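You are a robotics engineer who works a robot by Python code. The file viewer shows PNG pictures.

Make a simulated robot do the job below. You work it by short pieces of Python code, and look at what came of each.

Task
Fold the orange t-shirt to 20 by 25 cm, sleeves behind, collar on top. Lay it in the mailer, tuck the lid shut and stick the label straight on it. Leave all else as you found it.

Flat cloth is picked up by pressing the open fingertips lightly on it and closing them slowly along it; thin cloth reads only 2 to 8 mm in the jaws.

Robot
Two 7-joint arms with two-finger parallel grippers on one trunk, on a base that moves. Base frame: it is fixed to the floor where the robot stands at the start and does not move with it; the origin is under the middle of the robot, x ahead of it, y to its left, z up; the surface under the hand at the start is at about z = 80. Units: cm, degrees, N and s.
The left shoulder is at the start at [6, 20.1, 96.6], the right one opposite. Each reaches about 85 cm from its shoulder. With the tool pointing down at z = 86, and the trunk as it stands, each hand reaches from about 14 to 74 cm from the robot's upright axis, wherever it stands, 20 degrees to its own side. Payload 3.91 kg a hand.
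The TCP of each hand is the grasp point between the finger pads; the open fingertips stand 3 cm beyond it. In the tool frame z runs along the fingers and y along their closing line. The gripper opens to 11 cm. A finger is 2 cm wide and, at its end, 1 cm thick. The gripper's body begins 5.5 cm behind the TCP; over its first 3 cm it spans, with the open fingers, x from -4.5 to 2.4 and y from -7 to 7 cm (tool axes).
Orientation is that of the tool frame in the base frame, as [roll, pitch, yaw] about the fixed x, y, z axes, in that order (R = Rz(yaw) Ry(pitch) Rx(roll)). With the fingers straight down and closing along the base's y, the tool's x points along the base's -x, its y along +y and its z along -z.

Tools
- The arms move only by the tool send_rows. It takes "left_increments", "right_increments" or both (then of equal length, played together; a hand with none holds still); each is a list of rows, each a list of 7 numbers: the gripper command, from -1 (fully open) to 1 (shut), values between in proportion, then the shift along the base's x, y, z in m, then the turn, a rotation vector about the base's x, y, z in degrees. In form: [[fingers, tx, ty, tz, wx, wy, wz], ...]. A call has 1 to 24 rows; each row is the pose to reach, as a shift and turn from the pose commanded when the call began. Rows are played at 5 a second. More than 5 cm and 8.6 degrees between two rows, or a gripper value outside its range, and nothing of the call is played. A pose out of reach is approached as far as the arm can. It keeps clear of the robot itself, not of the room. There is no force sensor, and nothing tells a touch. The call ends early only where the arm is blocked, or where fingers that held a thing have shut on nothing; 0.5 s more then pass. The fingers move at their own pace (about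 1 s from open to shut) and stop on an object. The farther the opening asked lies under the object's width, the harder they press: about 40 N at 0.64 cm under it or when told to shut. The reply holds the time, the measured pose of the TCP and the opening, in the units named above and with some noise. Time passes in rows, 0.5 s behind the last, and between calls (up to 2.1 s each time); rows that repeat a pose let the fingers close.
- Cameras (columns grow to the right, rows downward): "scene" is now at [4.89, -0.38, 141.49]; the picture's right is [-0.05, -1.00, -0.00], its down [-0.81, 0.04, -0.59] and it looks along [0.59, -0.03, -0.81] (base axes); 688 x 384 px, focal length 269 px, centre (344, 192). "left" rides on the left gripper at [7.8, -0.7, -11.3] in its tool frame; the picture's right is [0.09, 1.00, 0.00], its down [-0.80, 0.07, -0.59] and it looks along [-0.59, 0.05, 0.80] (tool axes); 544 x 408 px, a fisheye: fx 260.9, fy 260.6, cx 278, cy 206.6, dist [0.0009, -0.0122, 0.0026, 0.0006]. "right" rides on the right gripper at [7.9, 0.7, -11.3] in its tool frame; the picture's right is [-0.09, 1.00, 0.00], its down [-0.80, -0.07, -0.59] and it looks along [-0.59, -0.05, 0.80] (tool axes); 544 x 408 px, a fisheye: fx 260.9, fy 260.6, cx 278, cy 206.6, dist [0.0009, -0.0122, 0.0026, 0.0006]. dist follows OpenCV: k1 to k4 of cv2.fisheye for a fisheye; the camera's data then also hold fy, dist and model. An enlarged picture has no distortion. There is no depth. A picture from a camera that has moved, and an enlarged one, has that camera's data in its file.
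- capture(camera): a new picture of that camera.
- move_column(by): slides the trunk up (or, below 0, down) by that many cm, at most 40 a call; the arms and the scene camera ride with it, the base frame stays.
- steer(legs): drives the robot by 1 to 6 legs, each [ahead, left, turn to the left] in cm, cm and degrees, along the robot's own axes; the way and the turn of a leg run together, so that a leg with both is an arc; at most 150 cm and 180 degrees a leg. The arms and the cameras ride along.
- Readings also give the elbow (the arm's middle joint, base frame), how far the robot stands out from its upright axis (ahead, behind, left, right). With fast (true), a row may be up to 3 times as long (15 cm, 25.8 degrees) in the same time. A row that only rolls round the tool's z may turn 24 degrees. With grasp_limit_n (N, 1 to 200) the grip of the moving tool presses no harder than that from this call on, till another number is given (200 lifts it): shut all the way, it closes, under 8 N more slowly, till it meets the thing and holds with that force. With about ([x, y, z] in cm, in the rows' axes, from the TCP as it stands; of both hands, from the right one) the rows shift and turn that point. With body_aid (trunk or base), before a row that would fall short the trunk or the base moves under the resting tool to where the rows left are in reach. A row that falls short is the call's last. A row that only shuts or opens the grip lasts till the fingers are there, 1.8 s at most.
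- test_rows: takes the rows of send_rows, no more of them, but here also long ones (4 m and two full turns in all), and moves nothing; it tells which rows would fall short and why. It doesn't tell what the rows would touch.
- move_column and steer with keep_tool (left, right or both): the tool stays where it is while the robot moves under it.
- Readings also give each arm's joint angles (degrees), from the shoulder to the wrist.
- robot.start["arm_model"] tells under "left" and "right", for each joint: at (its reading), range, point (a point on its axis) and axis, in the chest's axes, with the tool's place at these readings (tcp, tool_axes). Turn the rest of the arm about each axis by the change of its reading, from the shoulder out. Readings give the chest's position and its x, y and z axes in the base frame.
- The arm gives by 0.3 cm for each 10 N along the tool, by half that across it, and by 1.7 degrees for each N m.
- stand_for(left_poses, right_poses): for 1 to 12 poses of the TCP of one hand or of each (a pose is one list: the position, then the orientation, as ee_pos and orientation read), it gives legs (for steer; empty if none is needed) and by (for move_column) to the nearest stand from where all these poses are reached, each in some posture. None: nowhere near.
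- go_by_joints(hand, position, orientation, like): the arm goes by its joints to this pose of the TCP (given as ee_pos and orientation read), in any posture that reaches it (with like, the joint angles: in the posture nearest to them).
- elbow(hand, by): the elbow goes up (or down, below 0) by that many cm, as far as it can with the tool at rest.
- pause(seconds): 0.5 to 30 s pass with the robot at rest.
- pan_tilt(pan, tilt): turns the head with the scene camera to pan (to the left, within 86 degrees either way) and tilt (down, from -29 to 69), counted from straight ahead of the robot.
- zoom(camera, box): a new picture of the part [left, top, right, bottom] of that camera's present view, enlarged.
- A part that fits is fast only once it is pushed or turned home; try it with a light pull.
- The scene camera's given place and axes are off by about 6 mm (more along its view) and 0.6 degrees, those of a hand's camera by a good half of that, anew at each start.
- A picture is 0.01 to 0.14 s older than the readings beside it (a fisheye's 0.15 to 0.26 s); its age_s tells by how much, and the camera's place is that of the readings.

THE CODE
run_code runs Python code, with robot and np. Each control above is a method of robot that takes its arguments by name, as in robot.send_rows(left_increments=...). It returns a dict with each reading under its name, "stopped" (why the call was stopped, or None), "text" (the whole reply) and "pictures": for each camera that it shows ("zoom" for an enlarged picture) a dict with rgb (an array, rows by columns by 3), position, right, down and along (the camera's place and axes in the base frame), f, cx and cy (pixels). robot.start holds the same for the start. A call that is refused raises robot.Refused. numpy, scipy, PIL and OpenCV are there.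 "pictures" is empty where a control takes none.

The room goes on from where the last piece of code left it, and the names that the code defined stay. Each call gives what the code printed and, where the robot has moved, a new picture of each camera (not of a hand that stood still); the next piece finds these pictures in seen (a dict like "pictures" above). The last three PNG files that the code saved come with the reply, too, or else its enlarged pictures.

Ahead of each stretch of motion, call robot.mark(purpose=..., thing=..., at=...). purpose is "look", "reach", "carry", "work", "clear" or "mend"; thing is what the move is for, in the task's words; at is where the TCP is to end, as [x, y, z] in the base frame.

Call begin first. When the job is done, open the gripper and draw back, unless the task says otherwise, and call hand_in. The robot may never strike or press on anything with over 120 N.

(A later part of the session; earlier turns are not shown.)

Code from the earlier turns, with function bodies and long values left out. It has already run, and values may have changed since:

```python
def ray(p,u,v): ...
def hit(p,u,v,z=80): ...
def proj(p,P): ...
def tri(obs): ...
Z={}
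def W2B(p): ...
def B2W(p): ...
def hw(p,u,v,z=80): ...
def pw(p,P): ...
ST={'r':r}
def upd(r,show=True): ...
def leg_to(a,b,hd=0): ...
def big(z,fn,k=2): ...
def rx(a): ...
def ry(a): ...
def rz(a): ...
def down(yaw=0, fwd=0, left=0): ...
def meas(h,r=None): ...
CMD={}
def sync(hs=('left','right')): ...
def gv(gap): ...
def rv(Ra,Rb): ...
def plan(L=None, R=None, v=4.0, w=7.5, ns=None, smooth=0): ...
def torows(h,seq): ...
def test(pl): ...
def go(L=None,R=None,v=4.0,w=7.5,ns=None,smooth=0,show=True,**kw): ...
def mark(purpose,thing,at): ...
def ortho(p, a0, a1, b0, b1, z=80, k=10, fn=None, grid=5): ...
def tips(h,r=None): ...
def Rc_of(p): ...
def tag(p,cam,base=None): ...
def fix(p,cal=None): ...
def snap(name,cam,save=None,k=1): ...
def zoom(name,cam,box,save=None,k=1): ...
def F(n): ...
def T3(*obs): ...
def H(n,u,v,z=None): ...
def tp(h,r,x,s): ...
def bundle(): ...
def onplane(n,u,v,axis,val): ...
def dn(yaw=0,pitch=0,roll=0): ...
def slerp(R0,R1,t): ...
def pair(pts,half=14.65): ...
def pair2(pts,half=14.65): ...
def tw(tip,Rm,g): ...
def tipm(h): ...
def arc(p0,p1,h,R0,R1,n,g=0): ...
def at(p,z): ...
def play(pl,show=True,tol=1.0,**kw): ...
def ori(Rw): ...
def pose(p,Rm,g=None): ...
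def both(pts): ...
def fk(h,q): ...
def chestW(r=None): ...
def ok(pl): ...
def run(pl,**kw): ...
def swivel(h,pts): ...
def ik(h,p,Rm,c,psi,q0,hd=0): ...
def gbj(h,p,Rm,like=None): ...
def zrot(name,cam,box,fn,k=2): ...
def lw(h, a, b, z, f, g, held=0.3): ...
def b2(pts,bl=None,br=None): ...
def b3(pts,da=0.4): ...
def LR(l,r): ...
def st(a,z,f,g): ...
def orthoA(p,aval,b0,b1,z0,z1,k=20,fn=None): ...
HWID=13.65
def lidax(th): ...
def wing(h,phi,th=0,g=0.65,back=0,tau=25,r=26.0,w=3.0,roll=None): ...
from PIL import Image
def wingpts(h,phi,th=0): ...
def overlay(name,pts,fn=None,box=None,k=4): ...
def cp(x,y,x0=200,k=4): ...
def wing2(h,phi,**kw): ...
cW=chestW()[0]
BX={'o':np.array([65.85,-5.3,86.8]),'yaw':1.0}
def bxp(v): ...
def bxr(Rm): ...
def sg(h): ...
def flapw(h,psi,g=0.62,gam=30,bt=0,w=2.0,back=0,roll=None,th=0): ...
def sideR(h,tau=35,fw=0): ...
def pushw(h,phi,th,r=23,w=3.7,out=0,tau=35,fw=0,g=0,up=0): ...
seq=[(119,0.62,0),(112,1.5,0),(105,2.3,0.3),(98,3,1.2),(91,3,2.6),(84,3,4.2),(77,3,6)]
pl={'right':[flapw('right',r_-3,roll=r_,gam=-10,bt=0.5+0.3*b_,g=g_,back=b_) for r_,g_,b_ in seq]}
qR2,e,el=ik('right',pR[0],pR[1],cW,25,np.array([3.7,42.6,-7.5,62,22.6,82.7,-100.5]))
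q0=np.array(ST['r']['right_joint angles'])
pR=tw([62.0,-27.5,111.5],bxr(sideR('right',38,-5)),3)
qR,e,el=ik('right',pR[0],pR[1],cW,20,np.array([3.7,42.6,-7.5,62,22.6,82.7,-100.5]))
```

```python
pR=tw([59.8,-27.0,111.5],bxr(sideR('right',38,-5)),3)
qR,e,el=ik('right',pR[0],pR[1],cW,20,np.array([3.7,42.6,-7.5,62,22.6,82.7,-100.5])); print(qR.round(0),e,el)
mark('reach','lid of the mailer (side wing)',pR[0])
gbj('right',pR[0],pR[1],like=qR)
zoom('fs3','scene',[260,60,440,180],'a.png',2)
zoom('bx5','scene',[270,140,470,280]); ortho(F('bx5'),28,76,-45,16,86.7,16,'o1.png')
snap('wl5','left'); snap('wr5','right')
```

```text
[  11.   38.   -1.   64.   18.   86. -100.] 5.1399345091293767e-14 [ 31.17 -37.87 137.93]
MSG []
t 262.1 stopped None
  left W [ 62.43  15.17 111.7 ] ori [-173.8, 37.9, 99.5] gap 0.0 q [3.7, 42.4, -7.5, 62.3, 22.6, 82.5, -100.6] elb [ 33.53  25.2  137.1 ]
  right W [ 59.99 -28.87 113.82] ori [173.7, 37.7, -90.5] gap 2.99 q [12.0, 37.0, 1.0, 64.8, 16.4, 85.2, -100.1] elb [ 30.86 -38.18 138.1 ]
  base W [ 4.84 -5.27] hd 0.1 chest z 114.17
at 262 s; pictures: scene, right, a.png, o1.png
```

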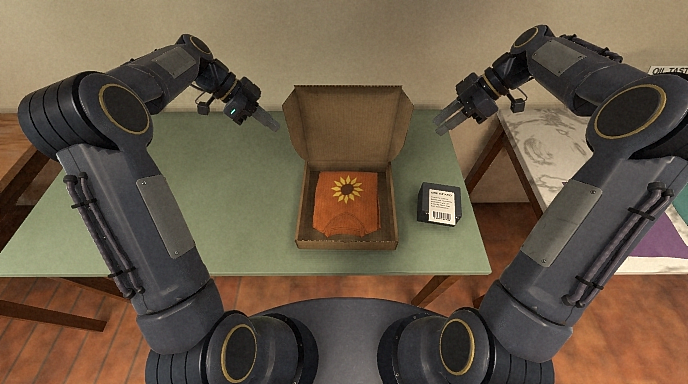

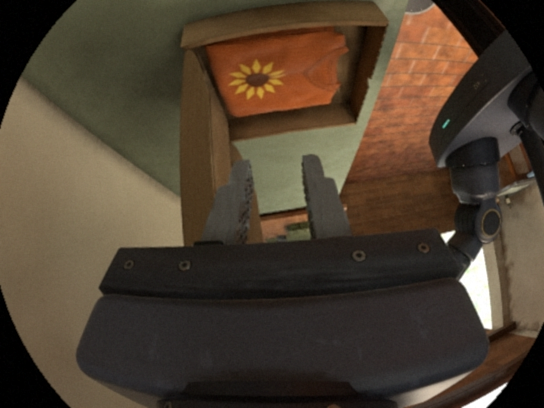

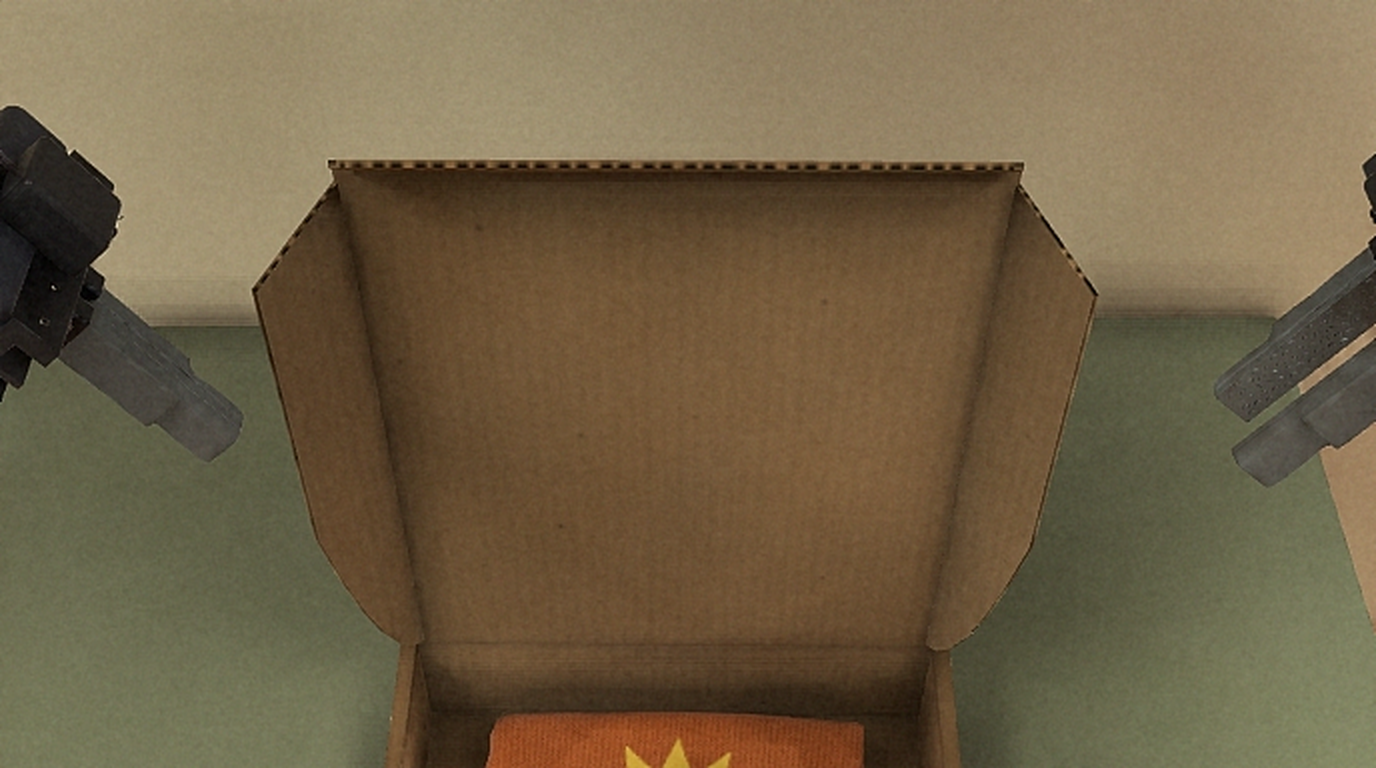

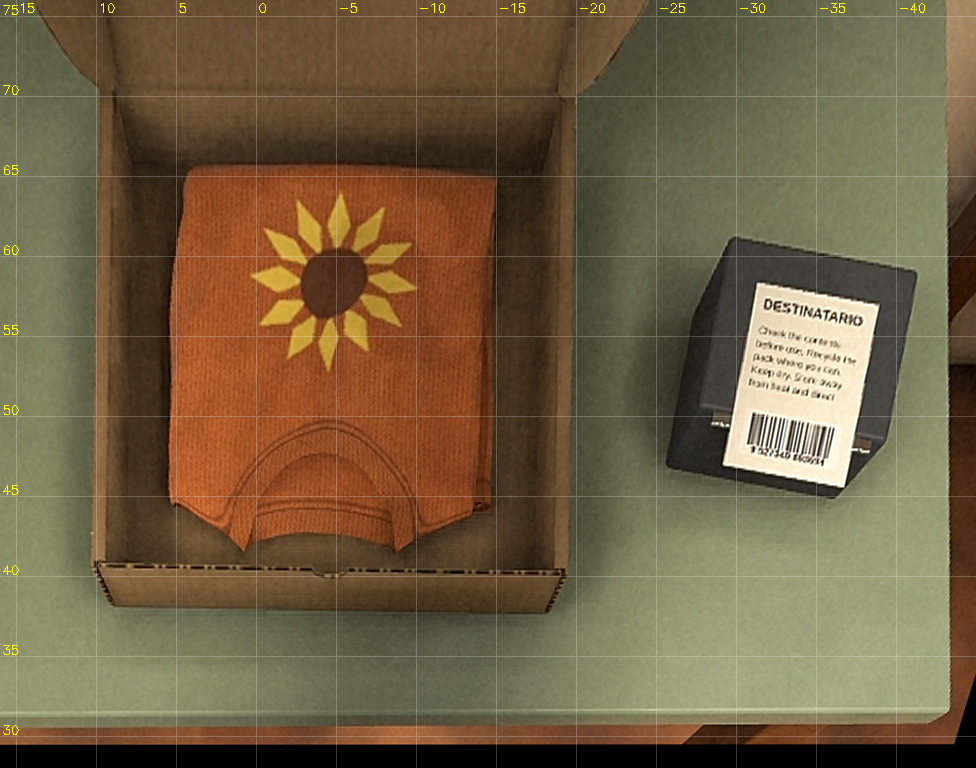

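```python
BX['o']=np.array([70.3,-5.08,86.8]); BX['yaw']=-1.0
def pw2(h,lat,nn,th,r=23,tau=38,fw=-5,g=0,up=0):
    er,n=lidax(th); eb=np.array([0,sg(h),0])
    C=(HWID+lat+0.15)*eb+r*er+nn*n+np.array([0,0,up])
    Rm=sideR(h,tau,fw)
    return tw(bxp(C+0.85*Rm[:,0]),bxr(Rm),g)
pl={'left':[pw2('left',4.6,6.0,1.5),pw2('left',4.5,4.4,1.5),pw2('left',4.2,3.1,1.5),pw2('left',3.3,2.6,1.5)],
    'right':[pw2('right',6.4,7.2,1.5,g=1.5,up=1),pw2('right',5.2,4.8,1.5,up=0.3),pw2('right',4.3,3.1,1.5),pw2('right',3.3,2.6,1.5)]}
mark('work','lid of the mailer (hold the wings in and lower it)',pw2('right',-0.55,3.3,35)[0])
seq=[(2.4,2.6,2),(2.0,2.85,6),(1.5,3.05,11),(0.85,3.2,17),(0.15,3.3,23),(-0.4,3.3,29),(-0.55,3.3,35)]
for h in pl: pl[h]+=[pw2(h,*s) for s in seq]
for i in range(len(pl['left'])): print([(pl[h][i][0]+3*pl[h][i][1][:,2]).round(1) for h in pl])
run(pl)
zoom('ls1','scene',[240,80,460,280],'a.png',2)
```

```text
[array([ 64. ,  14.1, 109.1]), array([ 62.1, -25.8, 110.1])]
[array([ 65.6,  14. , 109.2]), array([ 64.5, -24.7, 109.4])]
[array([ 66.9,  13.7, 109.2]), array([ 66.2, -23.8, 109.2])]
[array([ 67.4,  12.7, 109.2]), array([ 66.7, -22.8, 109.2])]
[array([ 67.1,  11.8, 109.2]), array([ 66.6, -21.9, 109.2])]
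[array([ 65.3,  11.5, 108.9]), array([ 64.7, -21.5, 108.9])]
[array([ 63.2,  11. , 108.3]), array([ 62.6, -20.9, 108.3])]
[array([ 60.7,  10.4, 107.3]), array([ 60.2, -20.2, 107.3])]
[array([ 58.5,   9.7, 106.2]), array([ 58. , -19.5, 106.2])]
[array([ 56.5,   9.2, 104.8]), array([ 56. , -18.9, 104.8])]
[array([ 54.6,   9.1, 103.2]), array([ 54.1, -18.7, 103.2])]
TEST n 11 : every row is in reach
MSG ["left joints allow a turn about the tool's z of: [120.0, -310.0]", "right joints allow a turn about the tool's z of: [300.0, -130.0]"]
t 264.7 stopped None
  left W [ 54.63  10.98 105.65] ori [-173.8, 37.8, 97.2] gap 0.0 q [1.6, 35.7, -7.0, 88.4, 23.4, 65.2, -107.8] elb [ 30.43  25.24 139.7 ]
  right W [ 54.14 -20.59 105.59] ori [173.7, 38.2, -90.6] gap 0.0 q [8.3, 34.1, 2.0, 91.1, 19.3, 61.6, -103.3] elb [ 29.73 -37.19 139.5 ]
  base W [ 4.83 -5.27] hd 0.1 chest z 114.08
  err left [-0.21  0.02  0.07] [ 0.04 -0.11 -0.01]
  err right [-0.15 -0.02  0.01] [ 0.37 -0.06 -0.13]
at 265 s; pictures: scene, right, left, a.png
```

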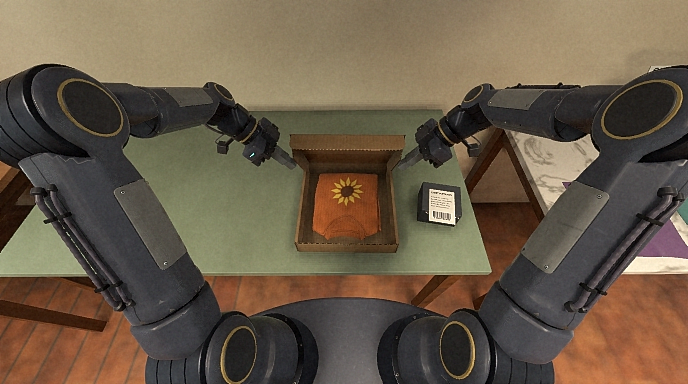

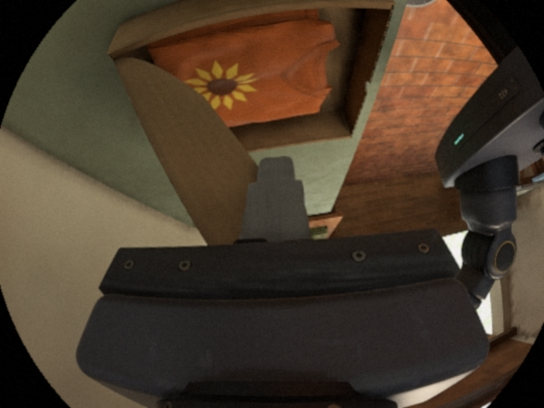

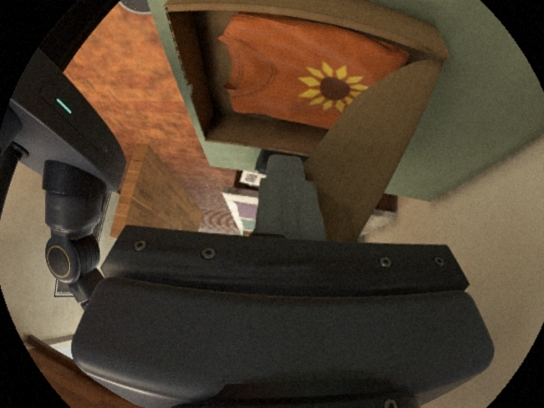

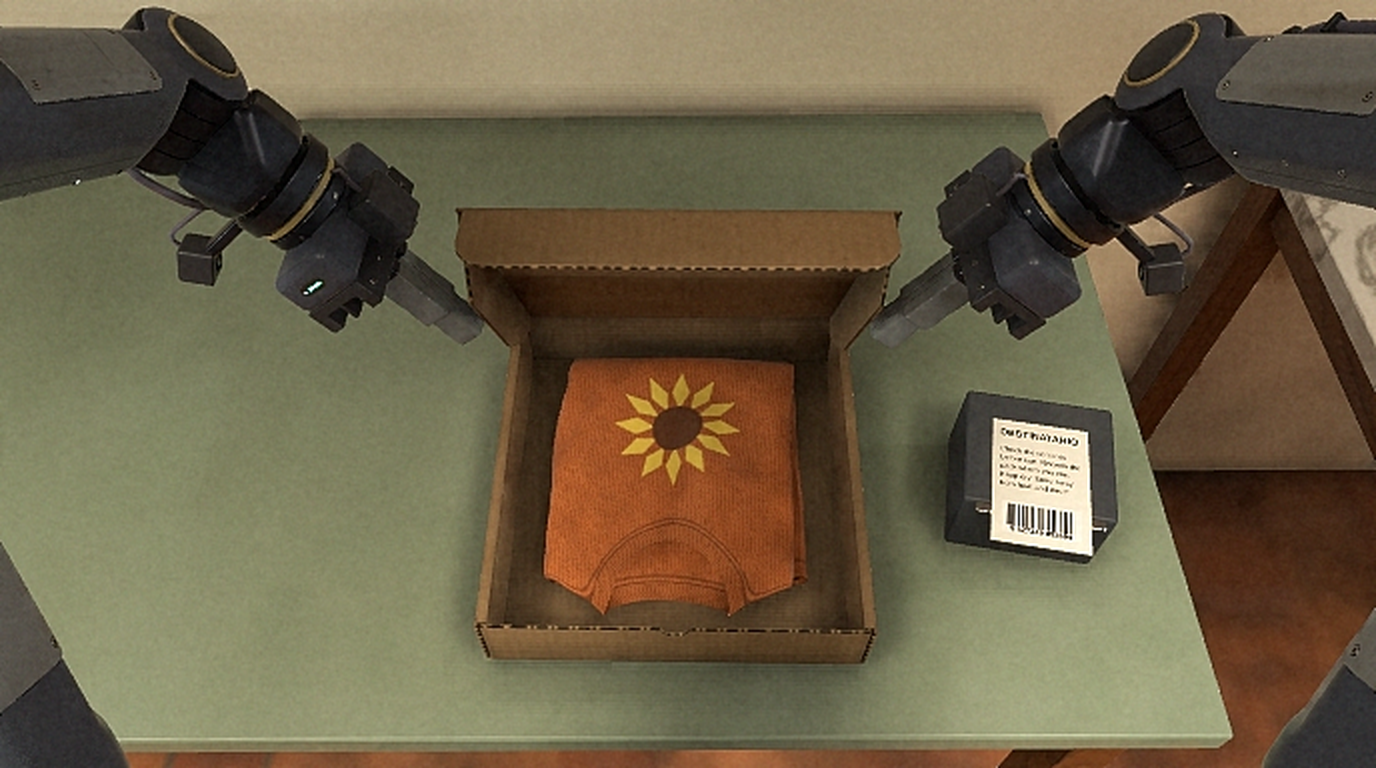

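```python
zoom('ls2','scene',[280,125,420,195],'a.png',2)
snap('wl6','left'); snap('wr6','right')
def lidpts(th,phi=100,psi=55):
    er,n=lidax(th); out=[]
    for s in (1,-1):
        eb=np.array([0,s,0]); p=np.radians(phi); ew=np.cos(p)*eb+np.sin(p)*n
        out+=[bxp(HWID*eb+r*er+w*ew) for r,w in [(12.7,5.4),(20,5.4),(27.2,5.4),(29.75,0),(20,0),(10,0),(0,0)]]
        ef=np.cos(np.radians(psi))*er+np.sin(np.radians(psi))*n
        out+=[bxp(11*eb+29.75*er+5.6*ef)]
        out+=[bxp(14.9*eb+[-29.8,0,-0.1])]
    return out
a_=overlay('wl6',lidpts(35),None,[150,0,490,260],2); b_=overlay('wr6',lidpts(35),None,[70,0,410,260],2)
Image.fromarray(np.hstack([a_,b_])).save('ab.png')
overlay('ls1',lidpts(35),'c.png',[200,80,480,350],4);
```

```text
at 265 s; pictures: a.png, ab.png, c.png
```

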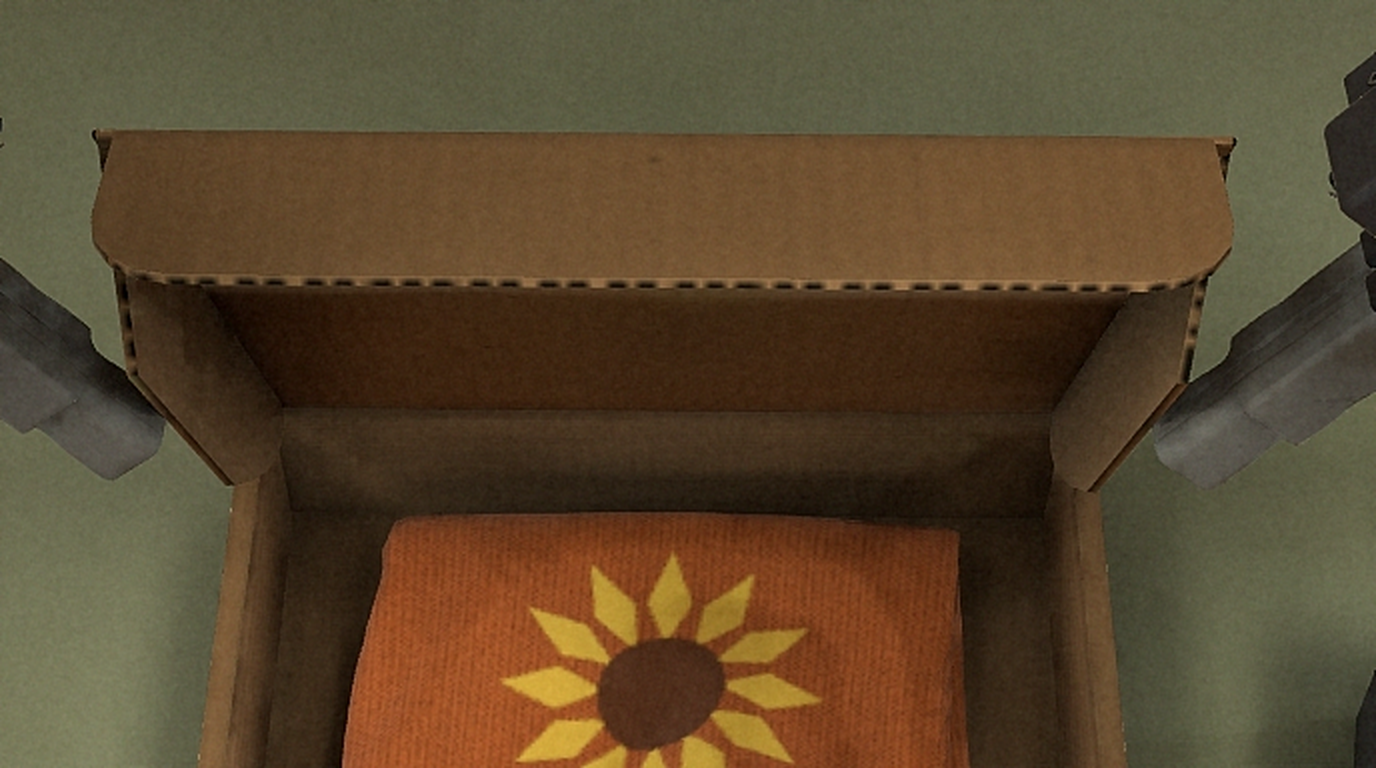

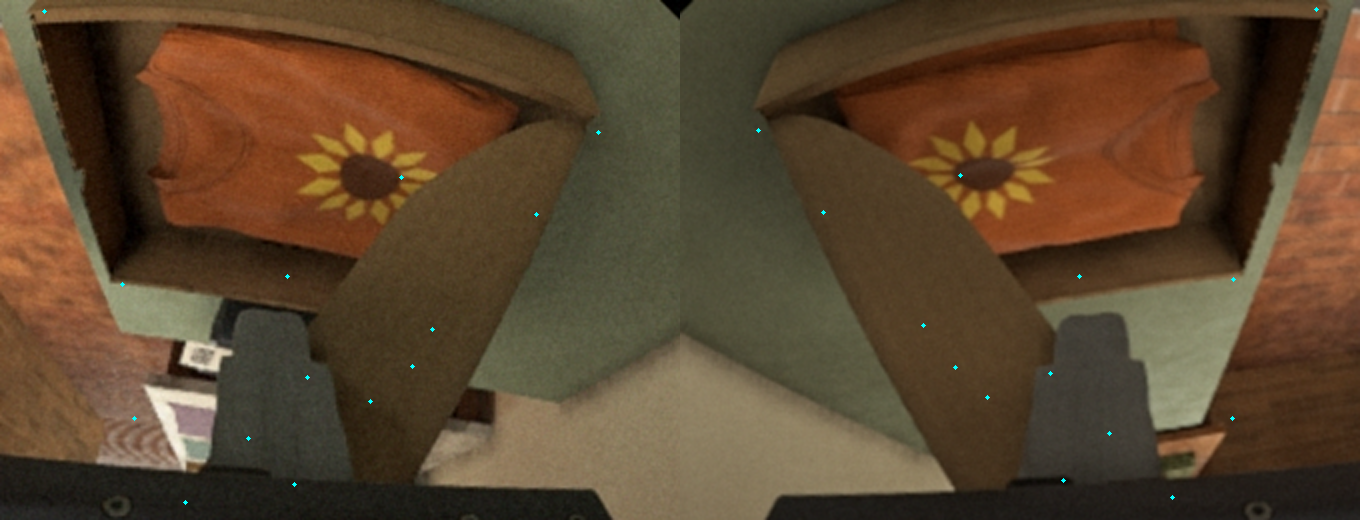

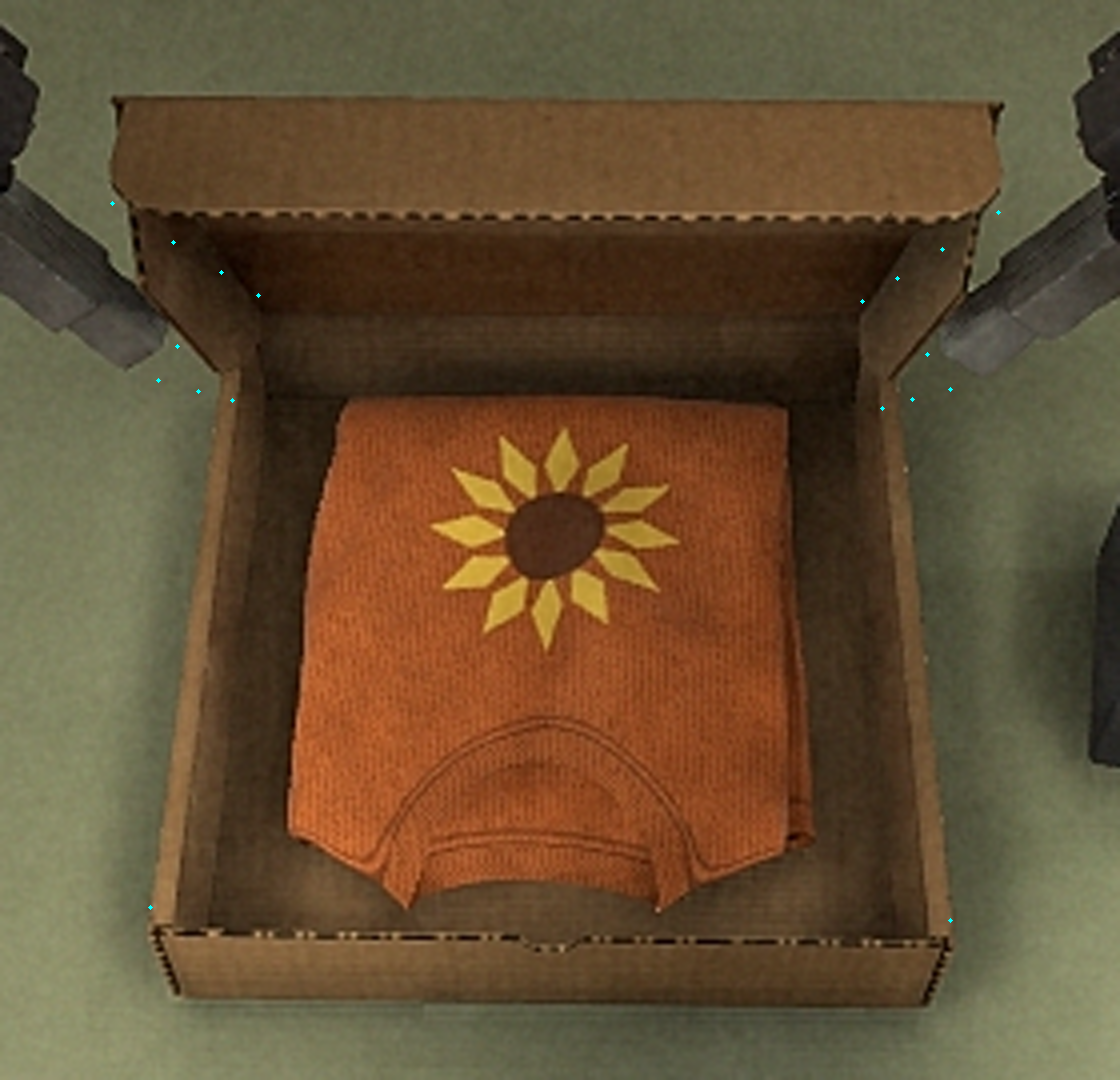

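```python
from scipy.optimize import least_squares
def model(x):
    a0,b0,yaw,th,phl,phr,psi=x; er,n=lidax(th); o=np.array([a0,b0,86.8]); Rz=rz(yaw); D={}
    for s,ph,t in ((1,phl,'L'),(-1,phr,'R')):
        eb=np.array([0,s,0]); p=np.radians(ph); ew=np.cos(p)*eb+np.sin(p)*n
        ef=np.cos(np.radians(psi))*er+np.sin(np.radians(psi))*n
        for k,v in dict(c=HWID*eb+29.75*er,wt=HWID*eb+27.0*er+5.3*ew,wl=HWID*eb+12.6*er+5.3*ew,f=14.9*eb+[-29.8,0,-0.1],fb=14.9*eb+[-29.8,0,-6.8],ft=10.0*eb+29.75*er+5.6*ef,bk=14.9*eb+[0,0,-0.1]).items(): D[k+t]=o+Rz@v
    return D
def fitbox(obs,x0,pr=0.02):
    def f(x):
        D=model(x); return np.r_[np.concatenate([(np.ravel(proj(F(n_),W2B(D[k])))[:2]-np.array([u,v]))/F(n_)['f']*60 for n_,k,u,v in obs]),pr*(np.array(x)-x0)*0.1]
    s=least_squares(f,x0); print('fit a0,b0,yaw,th,phl,phr,psi',s.x.round(2),'res',s.fun[:2*len(obs)].round(2)); return s.x
obs=[('ls2','cL',98/2,134/2),('ls2','cR',1231/2,142/2),('ls2','wtL',133/2,373/2),('ls2','wtR',1186/2,383/2),('ls2','wlL',231/2,485/2),('ls2','wlR',1093/2,490/2),
     ('ls1','fL',200+151/4,80+926/4),('ls1','fR',200+952/4,80+938/4)]
x=fitbox(obs,np.array([69.5,-5,-1,28,92,92,55.]))
er,n=lidax(x[3])
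for h in ('left','right'):
    p,Rm=meas(h)[:2]; C=p+3*Rm[:,2]-0.85*Rm[:,0]; v=rz(x[2]).T@(C-[x[0],x[1],86.8])
    print(h,'r',v@er,'n',v@n,'lat',abs(v[1])-HWID)
zoom('wl7','left',[240,90,400,250]); zoom('wr7','right',[160,90,320,250])
Image.fromarray(np.hstack([Z['wl7']['rgb'],Z['wr7']['rgb']])).save('ab.png')
```

```text
fit a0,b0,yaw,th,phl,phr,psi [69.51 -5.13 -0.88 27.64 95.83 97.33 55.  ] res [-0.06 -0.01  0.07 -0.01  0.02  0.04 -0.01  0.   -0.02 -0.06  0.01 -0.
 -0.06  0.01  0.04 -0.01]
left r 22.166142454198436 n 5.651394655676277 lat -0.2895222706868026
right r 22.125797323964083 n 5.665009658137533 lat -0.47584613747719473
at 265 s; pictures: ab.png
```

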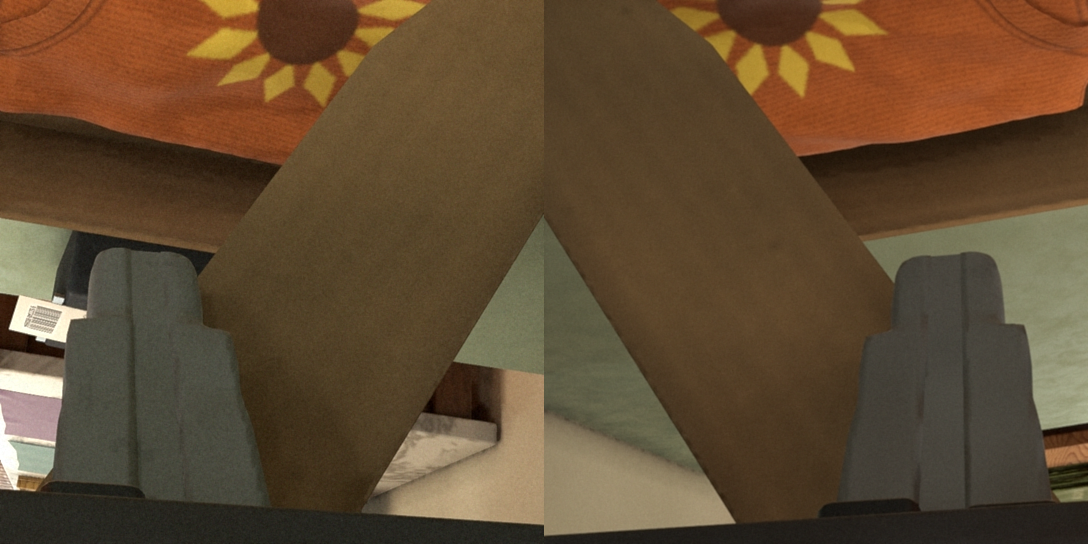

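```python
BX['o']=np.array([x[0],x[1],86.8]); BX['yaw']=x[2]; TH0=x[3]
G0={}
for h in ('left','right'):
    p,Rm=CMD[h]; ysg=np.sign(Rm[0,1]); off=3*Rm[:,2]-0.85*Rm[:,0]+0.8*ysg*Rm[:,1]   # back corner of the tips
    C=p+off; v=rz(BX['yaw']).T@(C-BX['o']); er,n=lidax(TH0)
    G0[h]=(v@er,v@n,v[1],Rm.copy(),Rm.T@off); print(h,G0[h][:3])
def follow(h,th,dfw=0,shift=(0,0,0),out=0,g=0):
    r_,n_,b_,Rm,offt=G0[h]; er,n=lidax(th); R2=ry(-dfw)@Rm
    C=bxp(r_*er+n_*n+np.array([0,b_+sg(h)*out,0]))+np.array(shift)
    return (C-R2@offt,R2,g)
pl={h:[follow(h,t,dfw=0.4*(t-TH0)) for t in (30,34,38,42,46,50)] for h in ('left','right')}
run(pl)
zoom('ls3','scene',[270,140,430,270],'a.png',2)
zoom('wl8','left',[240,90,400,250]); zoom('wr8','right',[160,90,320,250])
Image.fromarray(np.hstack([Z['wl8']['rgb'],Z['wr8']['rgb']])).save('ab.png')
```

```text
left (np.float64(21.57973290665788), np.float64(4.825679882448819), np.float64(13.338898214137528))
right (np.float64(21.605245988165425), np.float64(4.874395894376882), np.float64(-13.161044726043569))
TEST n 6 : every row is in reach
MSG ["left joints allow a turn about the tool's z of: [120.0, -330.0]", "right joints allow a turn about the tool's z of: [330.0, -120.0]"]
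t 266.4 stopped None
  left W [49.1  11.12 98.84] ori [175.0, 37.9, 90.3] gap 0.0 q [8.2, 33.4, -4.3, 108.2, 30.4, 44.0, -128.0] elb [ 29.19  27.44 139.7 ]
  right W [ 48.61 -20.51  98.79] ori [-175.1, 38.1, -83.9] gap 0.0 q [16.7, 32.4, 6.5, 110.7, 24.4, 39.1, -121.2] elb [ 28.34 -39.69 139.1 ]
  base W [ 4.84 -5.27] hd 0.1 chest z 114.06
  err left [-0.11  0.07  0.08] [-0.16  0.   -0.04]
  err right [-0.05 -0.02  0.06] [ 0.05  0.09 -0.33]
at 266 s; pictures: scene, right, left, a.png, ab.png
```

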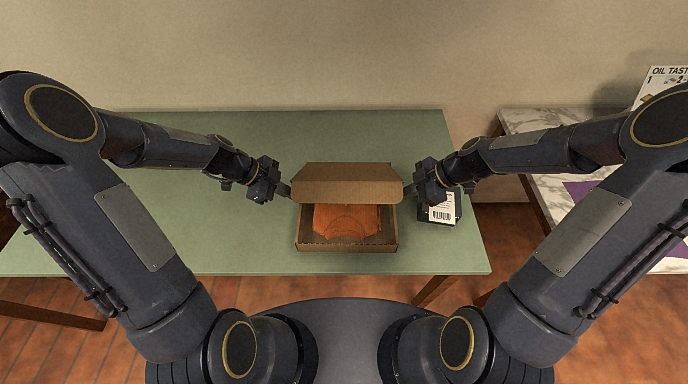

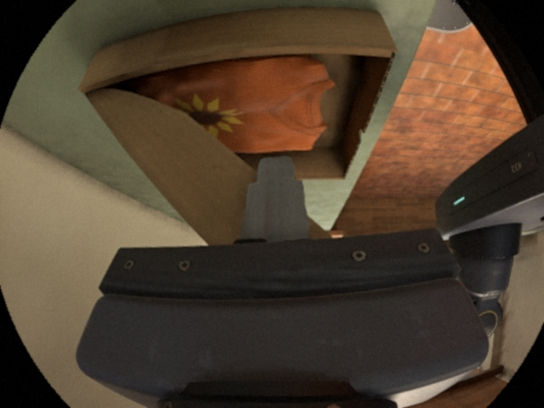

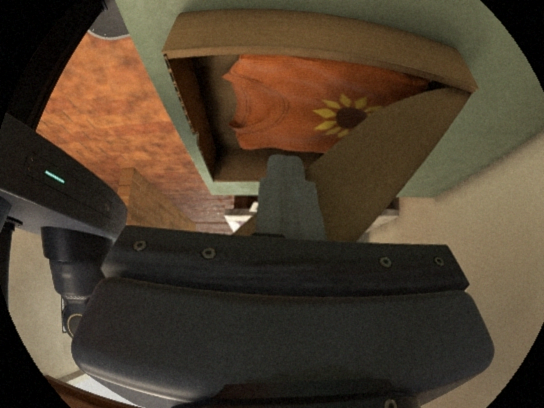

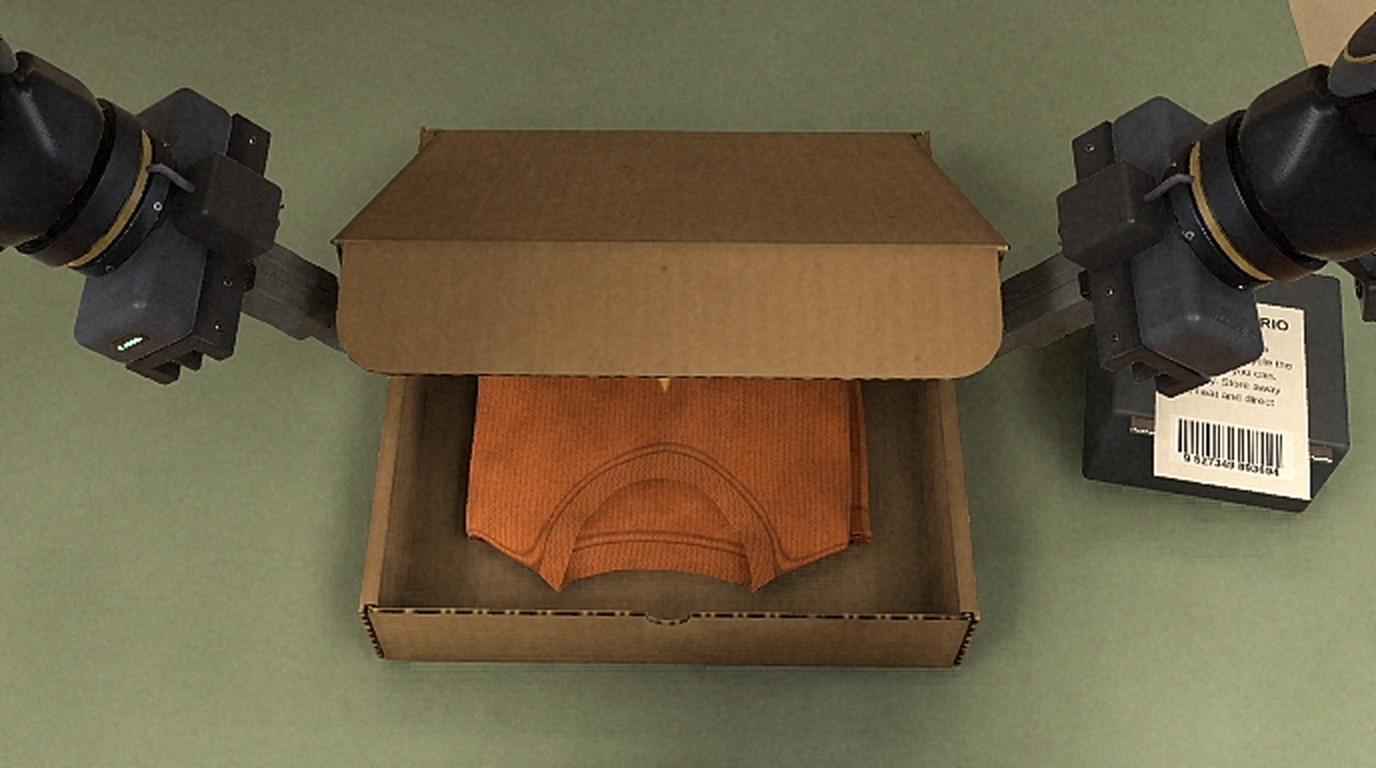

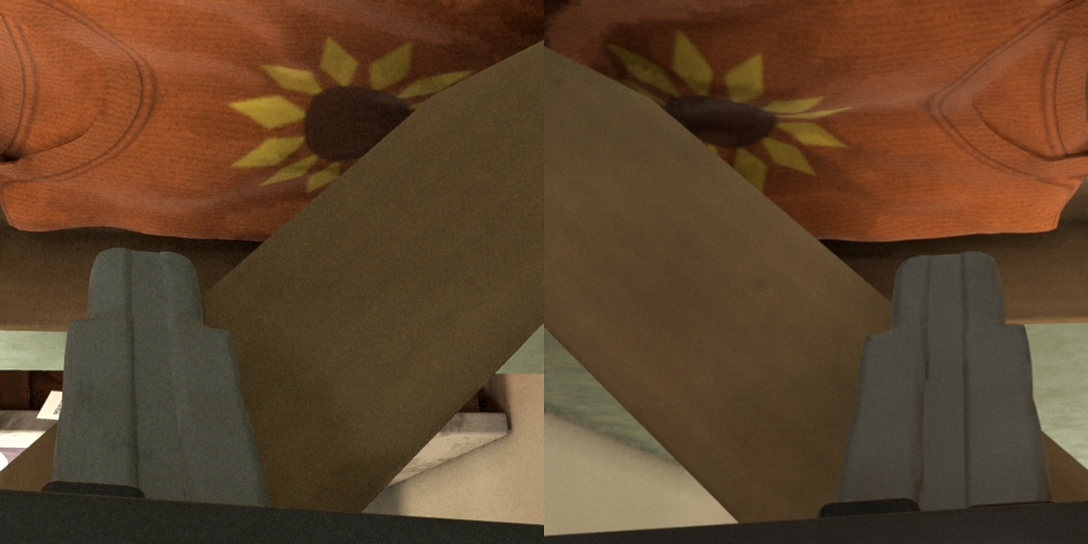

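```python
obs=[('ls3','cL',333/2,242/2),('ls3','cR',1008/2,246/2),('ls3','fL',360/2,606/2),('ls3','fR',980/2,615/2),('ls3','bkL',420/2,130/2),('ls3','bkR',930/2,133/2),('ls3','ftL',400/2,375/2),('ls3','ftR',935/2,379/2)]
x2=fitbox(obs[:6],np.array([69.5,-5.1,-0.9,50,96,96,55.]))
er,n=lidax(x2[3])
for h in ('left','right'):
    p,Rm=meas(h)[:2]; C=p+Rm@G0[h][4]; v=rz(x2[2]).T@(C-[x2[0],x2[1],86.8])
    print(h,'r',v@er,'n',v@n,'lat',abs(v[1])-HWID)
for ps in (50,55,60): 
    D=model(np.r_[x2[:6],ps]); print(ps,np.ravel(proj(F('ls3'),W2B(D['ftL'])))[:2]*2)
```

```text
fit a0,b0,yaw,th,phl,phr,psi [69.44 -5.11 -0.76 48.72 96.   96.   55.  ] res [ 0.01 -0.03  0.05  0.03 -0.01  0.01 -0.04 -0.05 -0.    0.02 -0.03  0.04]
left r 21.530845990715505 n 5.25283605808793 lat -0.21916927190417823
right r 21.52933865132254 n 5.308522230591492 lat -0.48657396231467587
50 [412.27 369.69]
55 [414.15 373.98]
60 [416.08 377.18]
at 266 s; pictures: none, as the robot has not moved
```

```python
def margin(h,name,e1,e2,P,Rm):
    # wing edge (two pixels) cut with the upright plane through the finger's inner corner
    ysg=np.sign(Rm[0,1]); C=P+3*Rm[:,2]-1.0*Rm[:,0]+1.0*ysg*Rm[:,1]
    A=onplane(name,*e1,1,C[1]); B=onplane(name,*e2,1,C[1]); d=(A-B); d[1]=0; d/=np.linalg.norm(d)
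    nn=np.array([-d[2],0,d[0]]); nn*=-np.sign(nn[2])
    print(h,name,'theta',np.degrees(np.arctan2(-d[0],d[2])).round(1),'corner inside the edge by',((A-C)@nn).round(2),'corner px',np.ravel(proj(F(name),W2B(C)))[:2].round(0))
    return C
def prevpose(h):
    r_,n_,b_,Rm,offt=G0[h]; return follow(h,TH0)[0],Rm
margin('left','wl7',(200,276),(378,55),*prevpose('left'))
margin('right','wr7',(893-544,284),(714-544,47),*prevpose('right'))
CL=margin('left','wl8',(206,291),(415,110),*meas('left')[:2])
CR=margin('right','wr8',(890-544,298),(660-544,104),*meas('right')[:2])
zoom('fl','scene',[395,170,440,205],'a.png',2)
```

```text
left wl7 theta 29.2 corner inside the edge by 0.72 corner px [192. 339.]
right wr7 theta 27.0 corner inside the edge by 0.56 corner px [359. 340.]
left wl8 theta 48.0 corner inside the edge by 0.49 corner px [184. 340.]
right wr8 theta 48.0 corner inside the edge by 0.44 corner px [365. 340.]
at 266 s; pictures: a.png
```

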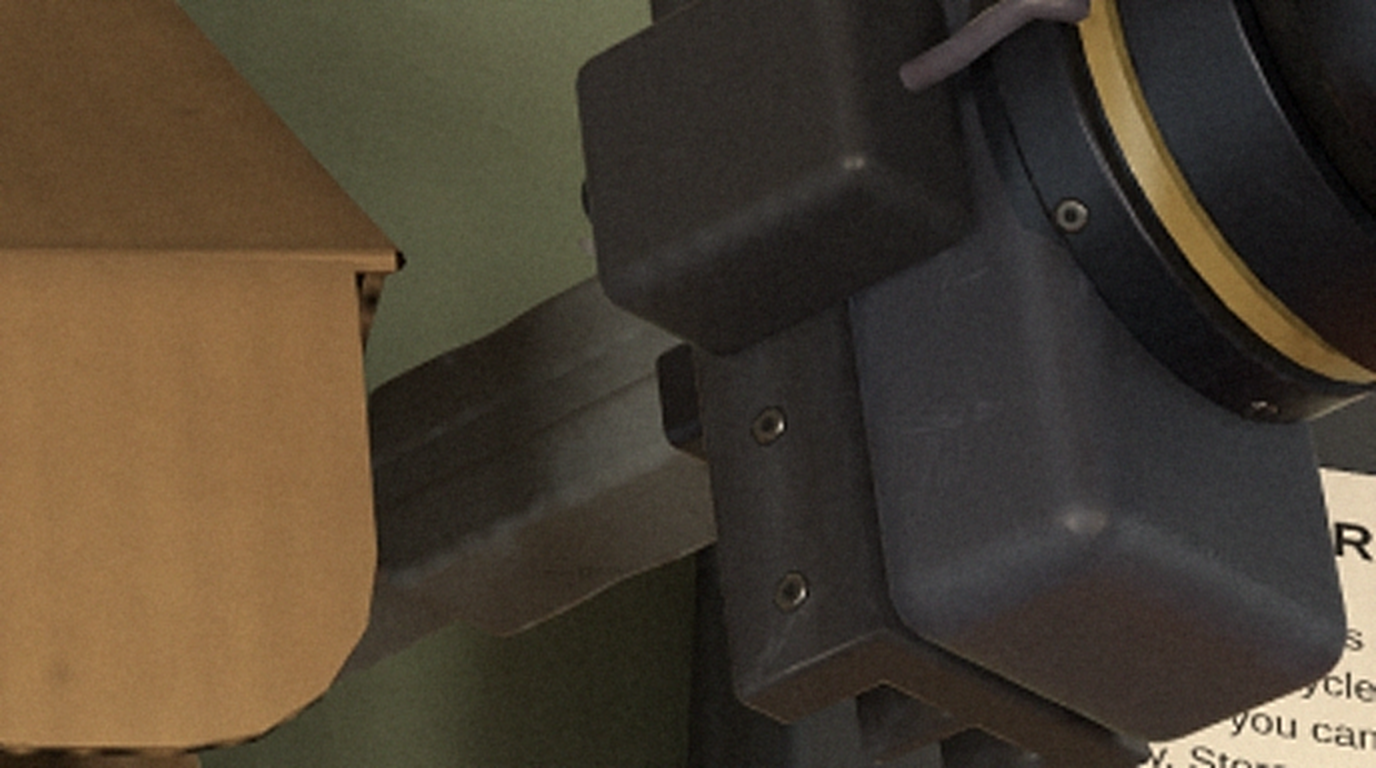

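```python
D0=0.4*(50-TH0)
ths=(53,56.5,60,63.5,67,70)
pl={h:[follow(h,t,dfw=D0+0.6*(t-50),out=-0.1*(t-50)/20) for t in ths] for h in ('left','right')}
for h in pl:
    q=np.array(ST['r'][h+'_joint angles']); sw=swivel(h,fk(h,q)[2])
    for w_ in (pl[h][2],pl[h][-1]):
        q,e,el=ik(h,w_[0],w_[1],cW,sw,q); print(h,round(sw),q.round(0),round(e,2))
    P,Rm,_=pl[h][-1]; print('low corner',(P+3*Rm[:,2]+Rm[:,0]-np.sign(Rm[2,1])*Rm[:,1]).round(1),'cam',(P+Rm@[7.9,0,-11.3]).round(1))
run(pl)
zoom('ls4','scene',[270,140,430,270],'a.png',2)
zoom('wl9','left',[240,90,400,250]); zoom('wr9','right',[160,90,320,250])
Image.fromarray(np.hstack([Z['wl9']['rgb'],Z['wr9']['rgb']])).save('ab.png')
```

```text
left 17 [  12.   36.   -4.  115.   41.   34. -146.] 0.0
left 17 [  16.   41.   -3.  118.   60.   27. -172.] 0.18
low corner [46.4  9.9 88.1] cam [45.7 24.2 95.2]
right 23 [  20.   36.    6.  117.   36.   29. -141.] 0.0
right 23 [  23.   42.    6.  120.   59.   22. -172.] 0.06
low corner [ 45.9 -19.3  88. ] cam [ 44.7 -33.5  94.9]
TEST n 6 : every row is in reach
MSG ["left joints allow a turn about the tool's z of: [110.0, -350.0]", "right joints allow a turn about the tool's z of: [360.0, -120.0]"]
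t 268.1 stopped None
  left W [46.43 11.03 91.26] ori [160.1, 35.7, 81.3] gap 0.0 q [28.5, 41.8, 12.6, 118.9, 42.8, 19.4, -159.0] elb [ 30.5   34.06 134.1 ]
  right W [ 45.97 -20.35  91.22] ori [-160.2, 36.9, -74.8] gap 0.0 q [37.5, 43.6, 22.8, 121.0, 31.4, 13.7, -148.2] elb [ 29.5 -46.7 132.2]
  base W [ 4.84 -5.27] hd 0.1 chest z 114.07
  err left [-0.13  0.05  0.05] [ 0.23 -0.11 -0.07]
  err right [-0.06  0.01  0.08] [ 0.21  0.22 -0.3 ]
at 268 s; pictures: scene, right, left, a.png, ab.png
```

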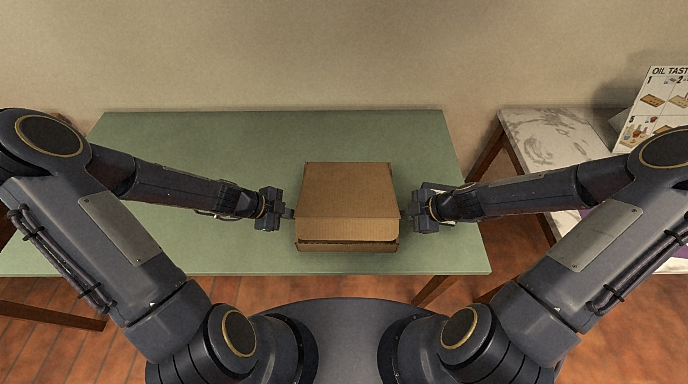

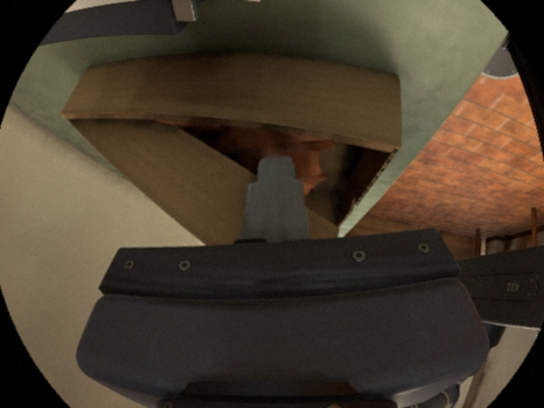

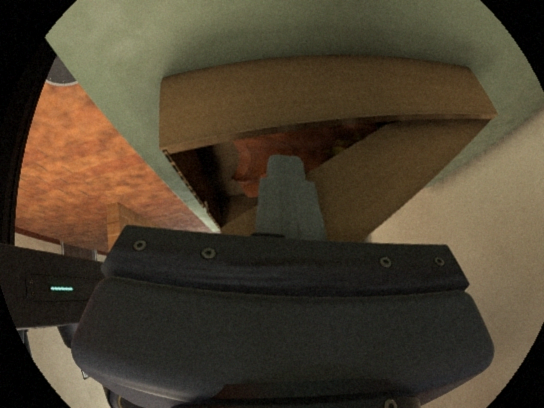

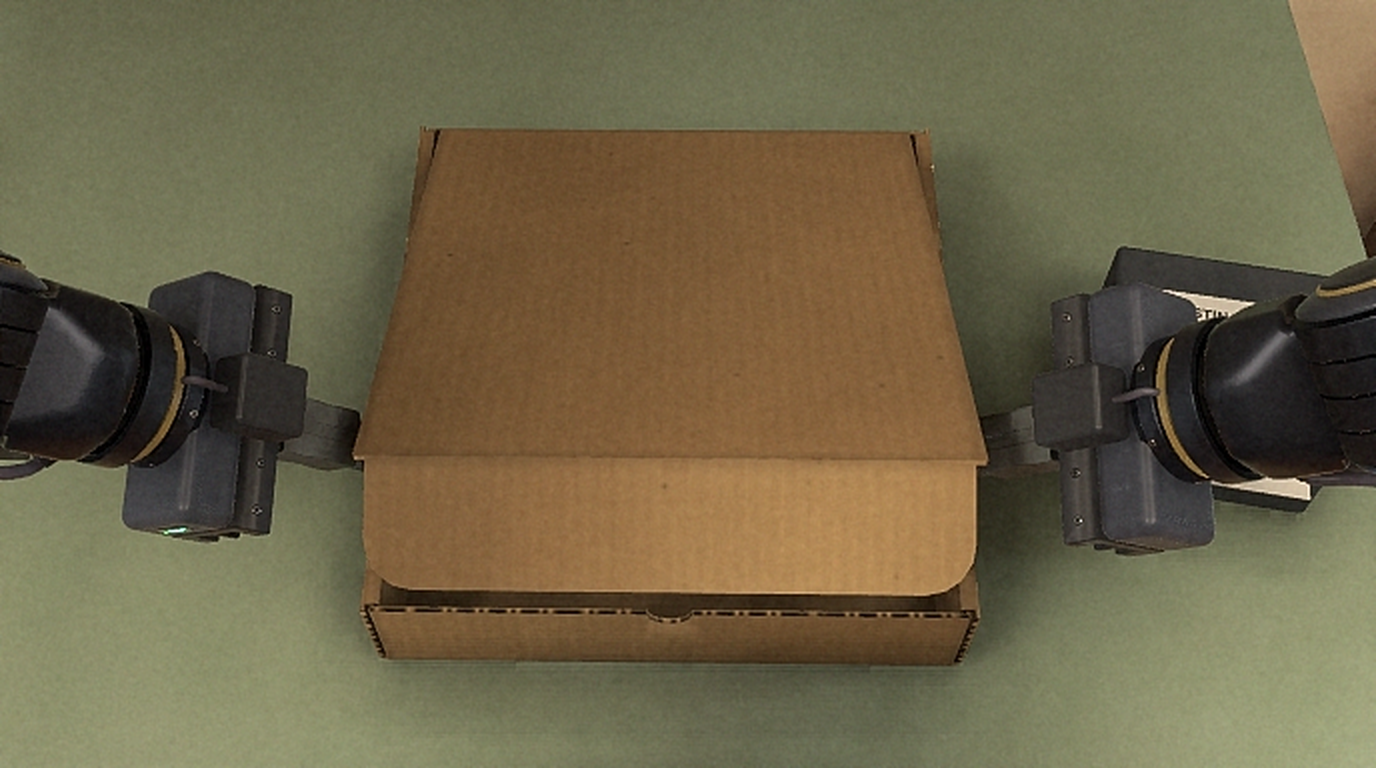

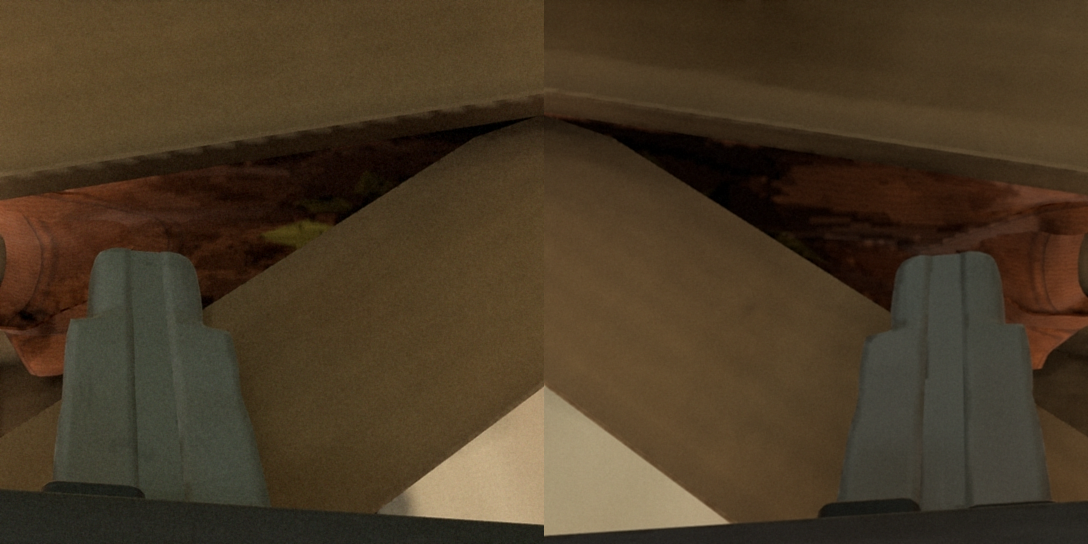

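```python
D1=D0+12
seq=[(71,D1,-0.1,0),(72,D1,-0.05,0),(72.1,D1,0.35,0),(72.1,D1,0.9,0),(72.1,D1-5,2.0,0.8),(72.1,D1-12,3.0,2.5),(72.1,D1-19,3.5,4.5)]
pl={h:[follow(h,t,dfw=d,out=o,shift=(0,0,u)) for t,d,o,u in seq] for h in ('left','right')}
mark('clear','lid of the mailer (wings are inside)',pl['right'][-1][0])
run(pl)
zoom('ls5','scene',[270,140,430,270],'a.png',2)
snap('wl10','left'); snap('wr10','right')
```

```text
TEST n 7 : every row is in reach
MSG ["left joints allow a turn about the tool's z of: [120.0, -330.0]", "right joints allow a turn about the tool's z of: [330.0, -120.0]"]
t 270.0 stopped None
  left W [46.95 14.56 95.26] ori [-176.1, 37.9, 95.9] gap 0.0 q [16.8, 37.6, -1.5, 106.4, 23.4, 47.1, -125.3] elb [ 30.5   30.05 137.3 ]
  right W [ 46.36 -23.95  95.23] ori [175.8, 38.2, -89.6] gap 0.0 q [19.5, 36.6, 1.2, 109.1, 23.4, 44.2, -123.8] elb [ 29.97 -40.62 137.4 ]
  base W [ 4.83 -5.27] hd 0.1 chest z 114.19
  err left [-0.16 -0.02  0.04] [0.   0.02 0.1 ]
  err right [-0.1   0.    0.05] [ 0.25  0.24 -0.42]
at 270 s; pictures: scene, right, left, a.png
```

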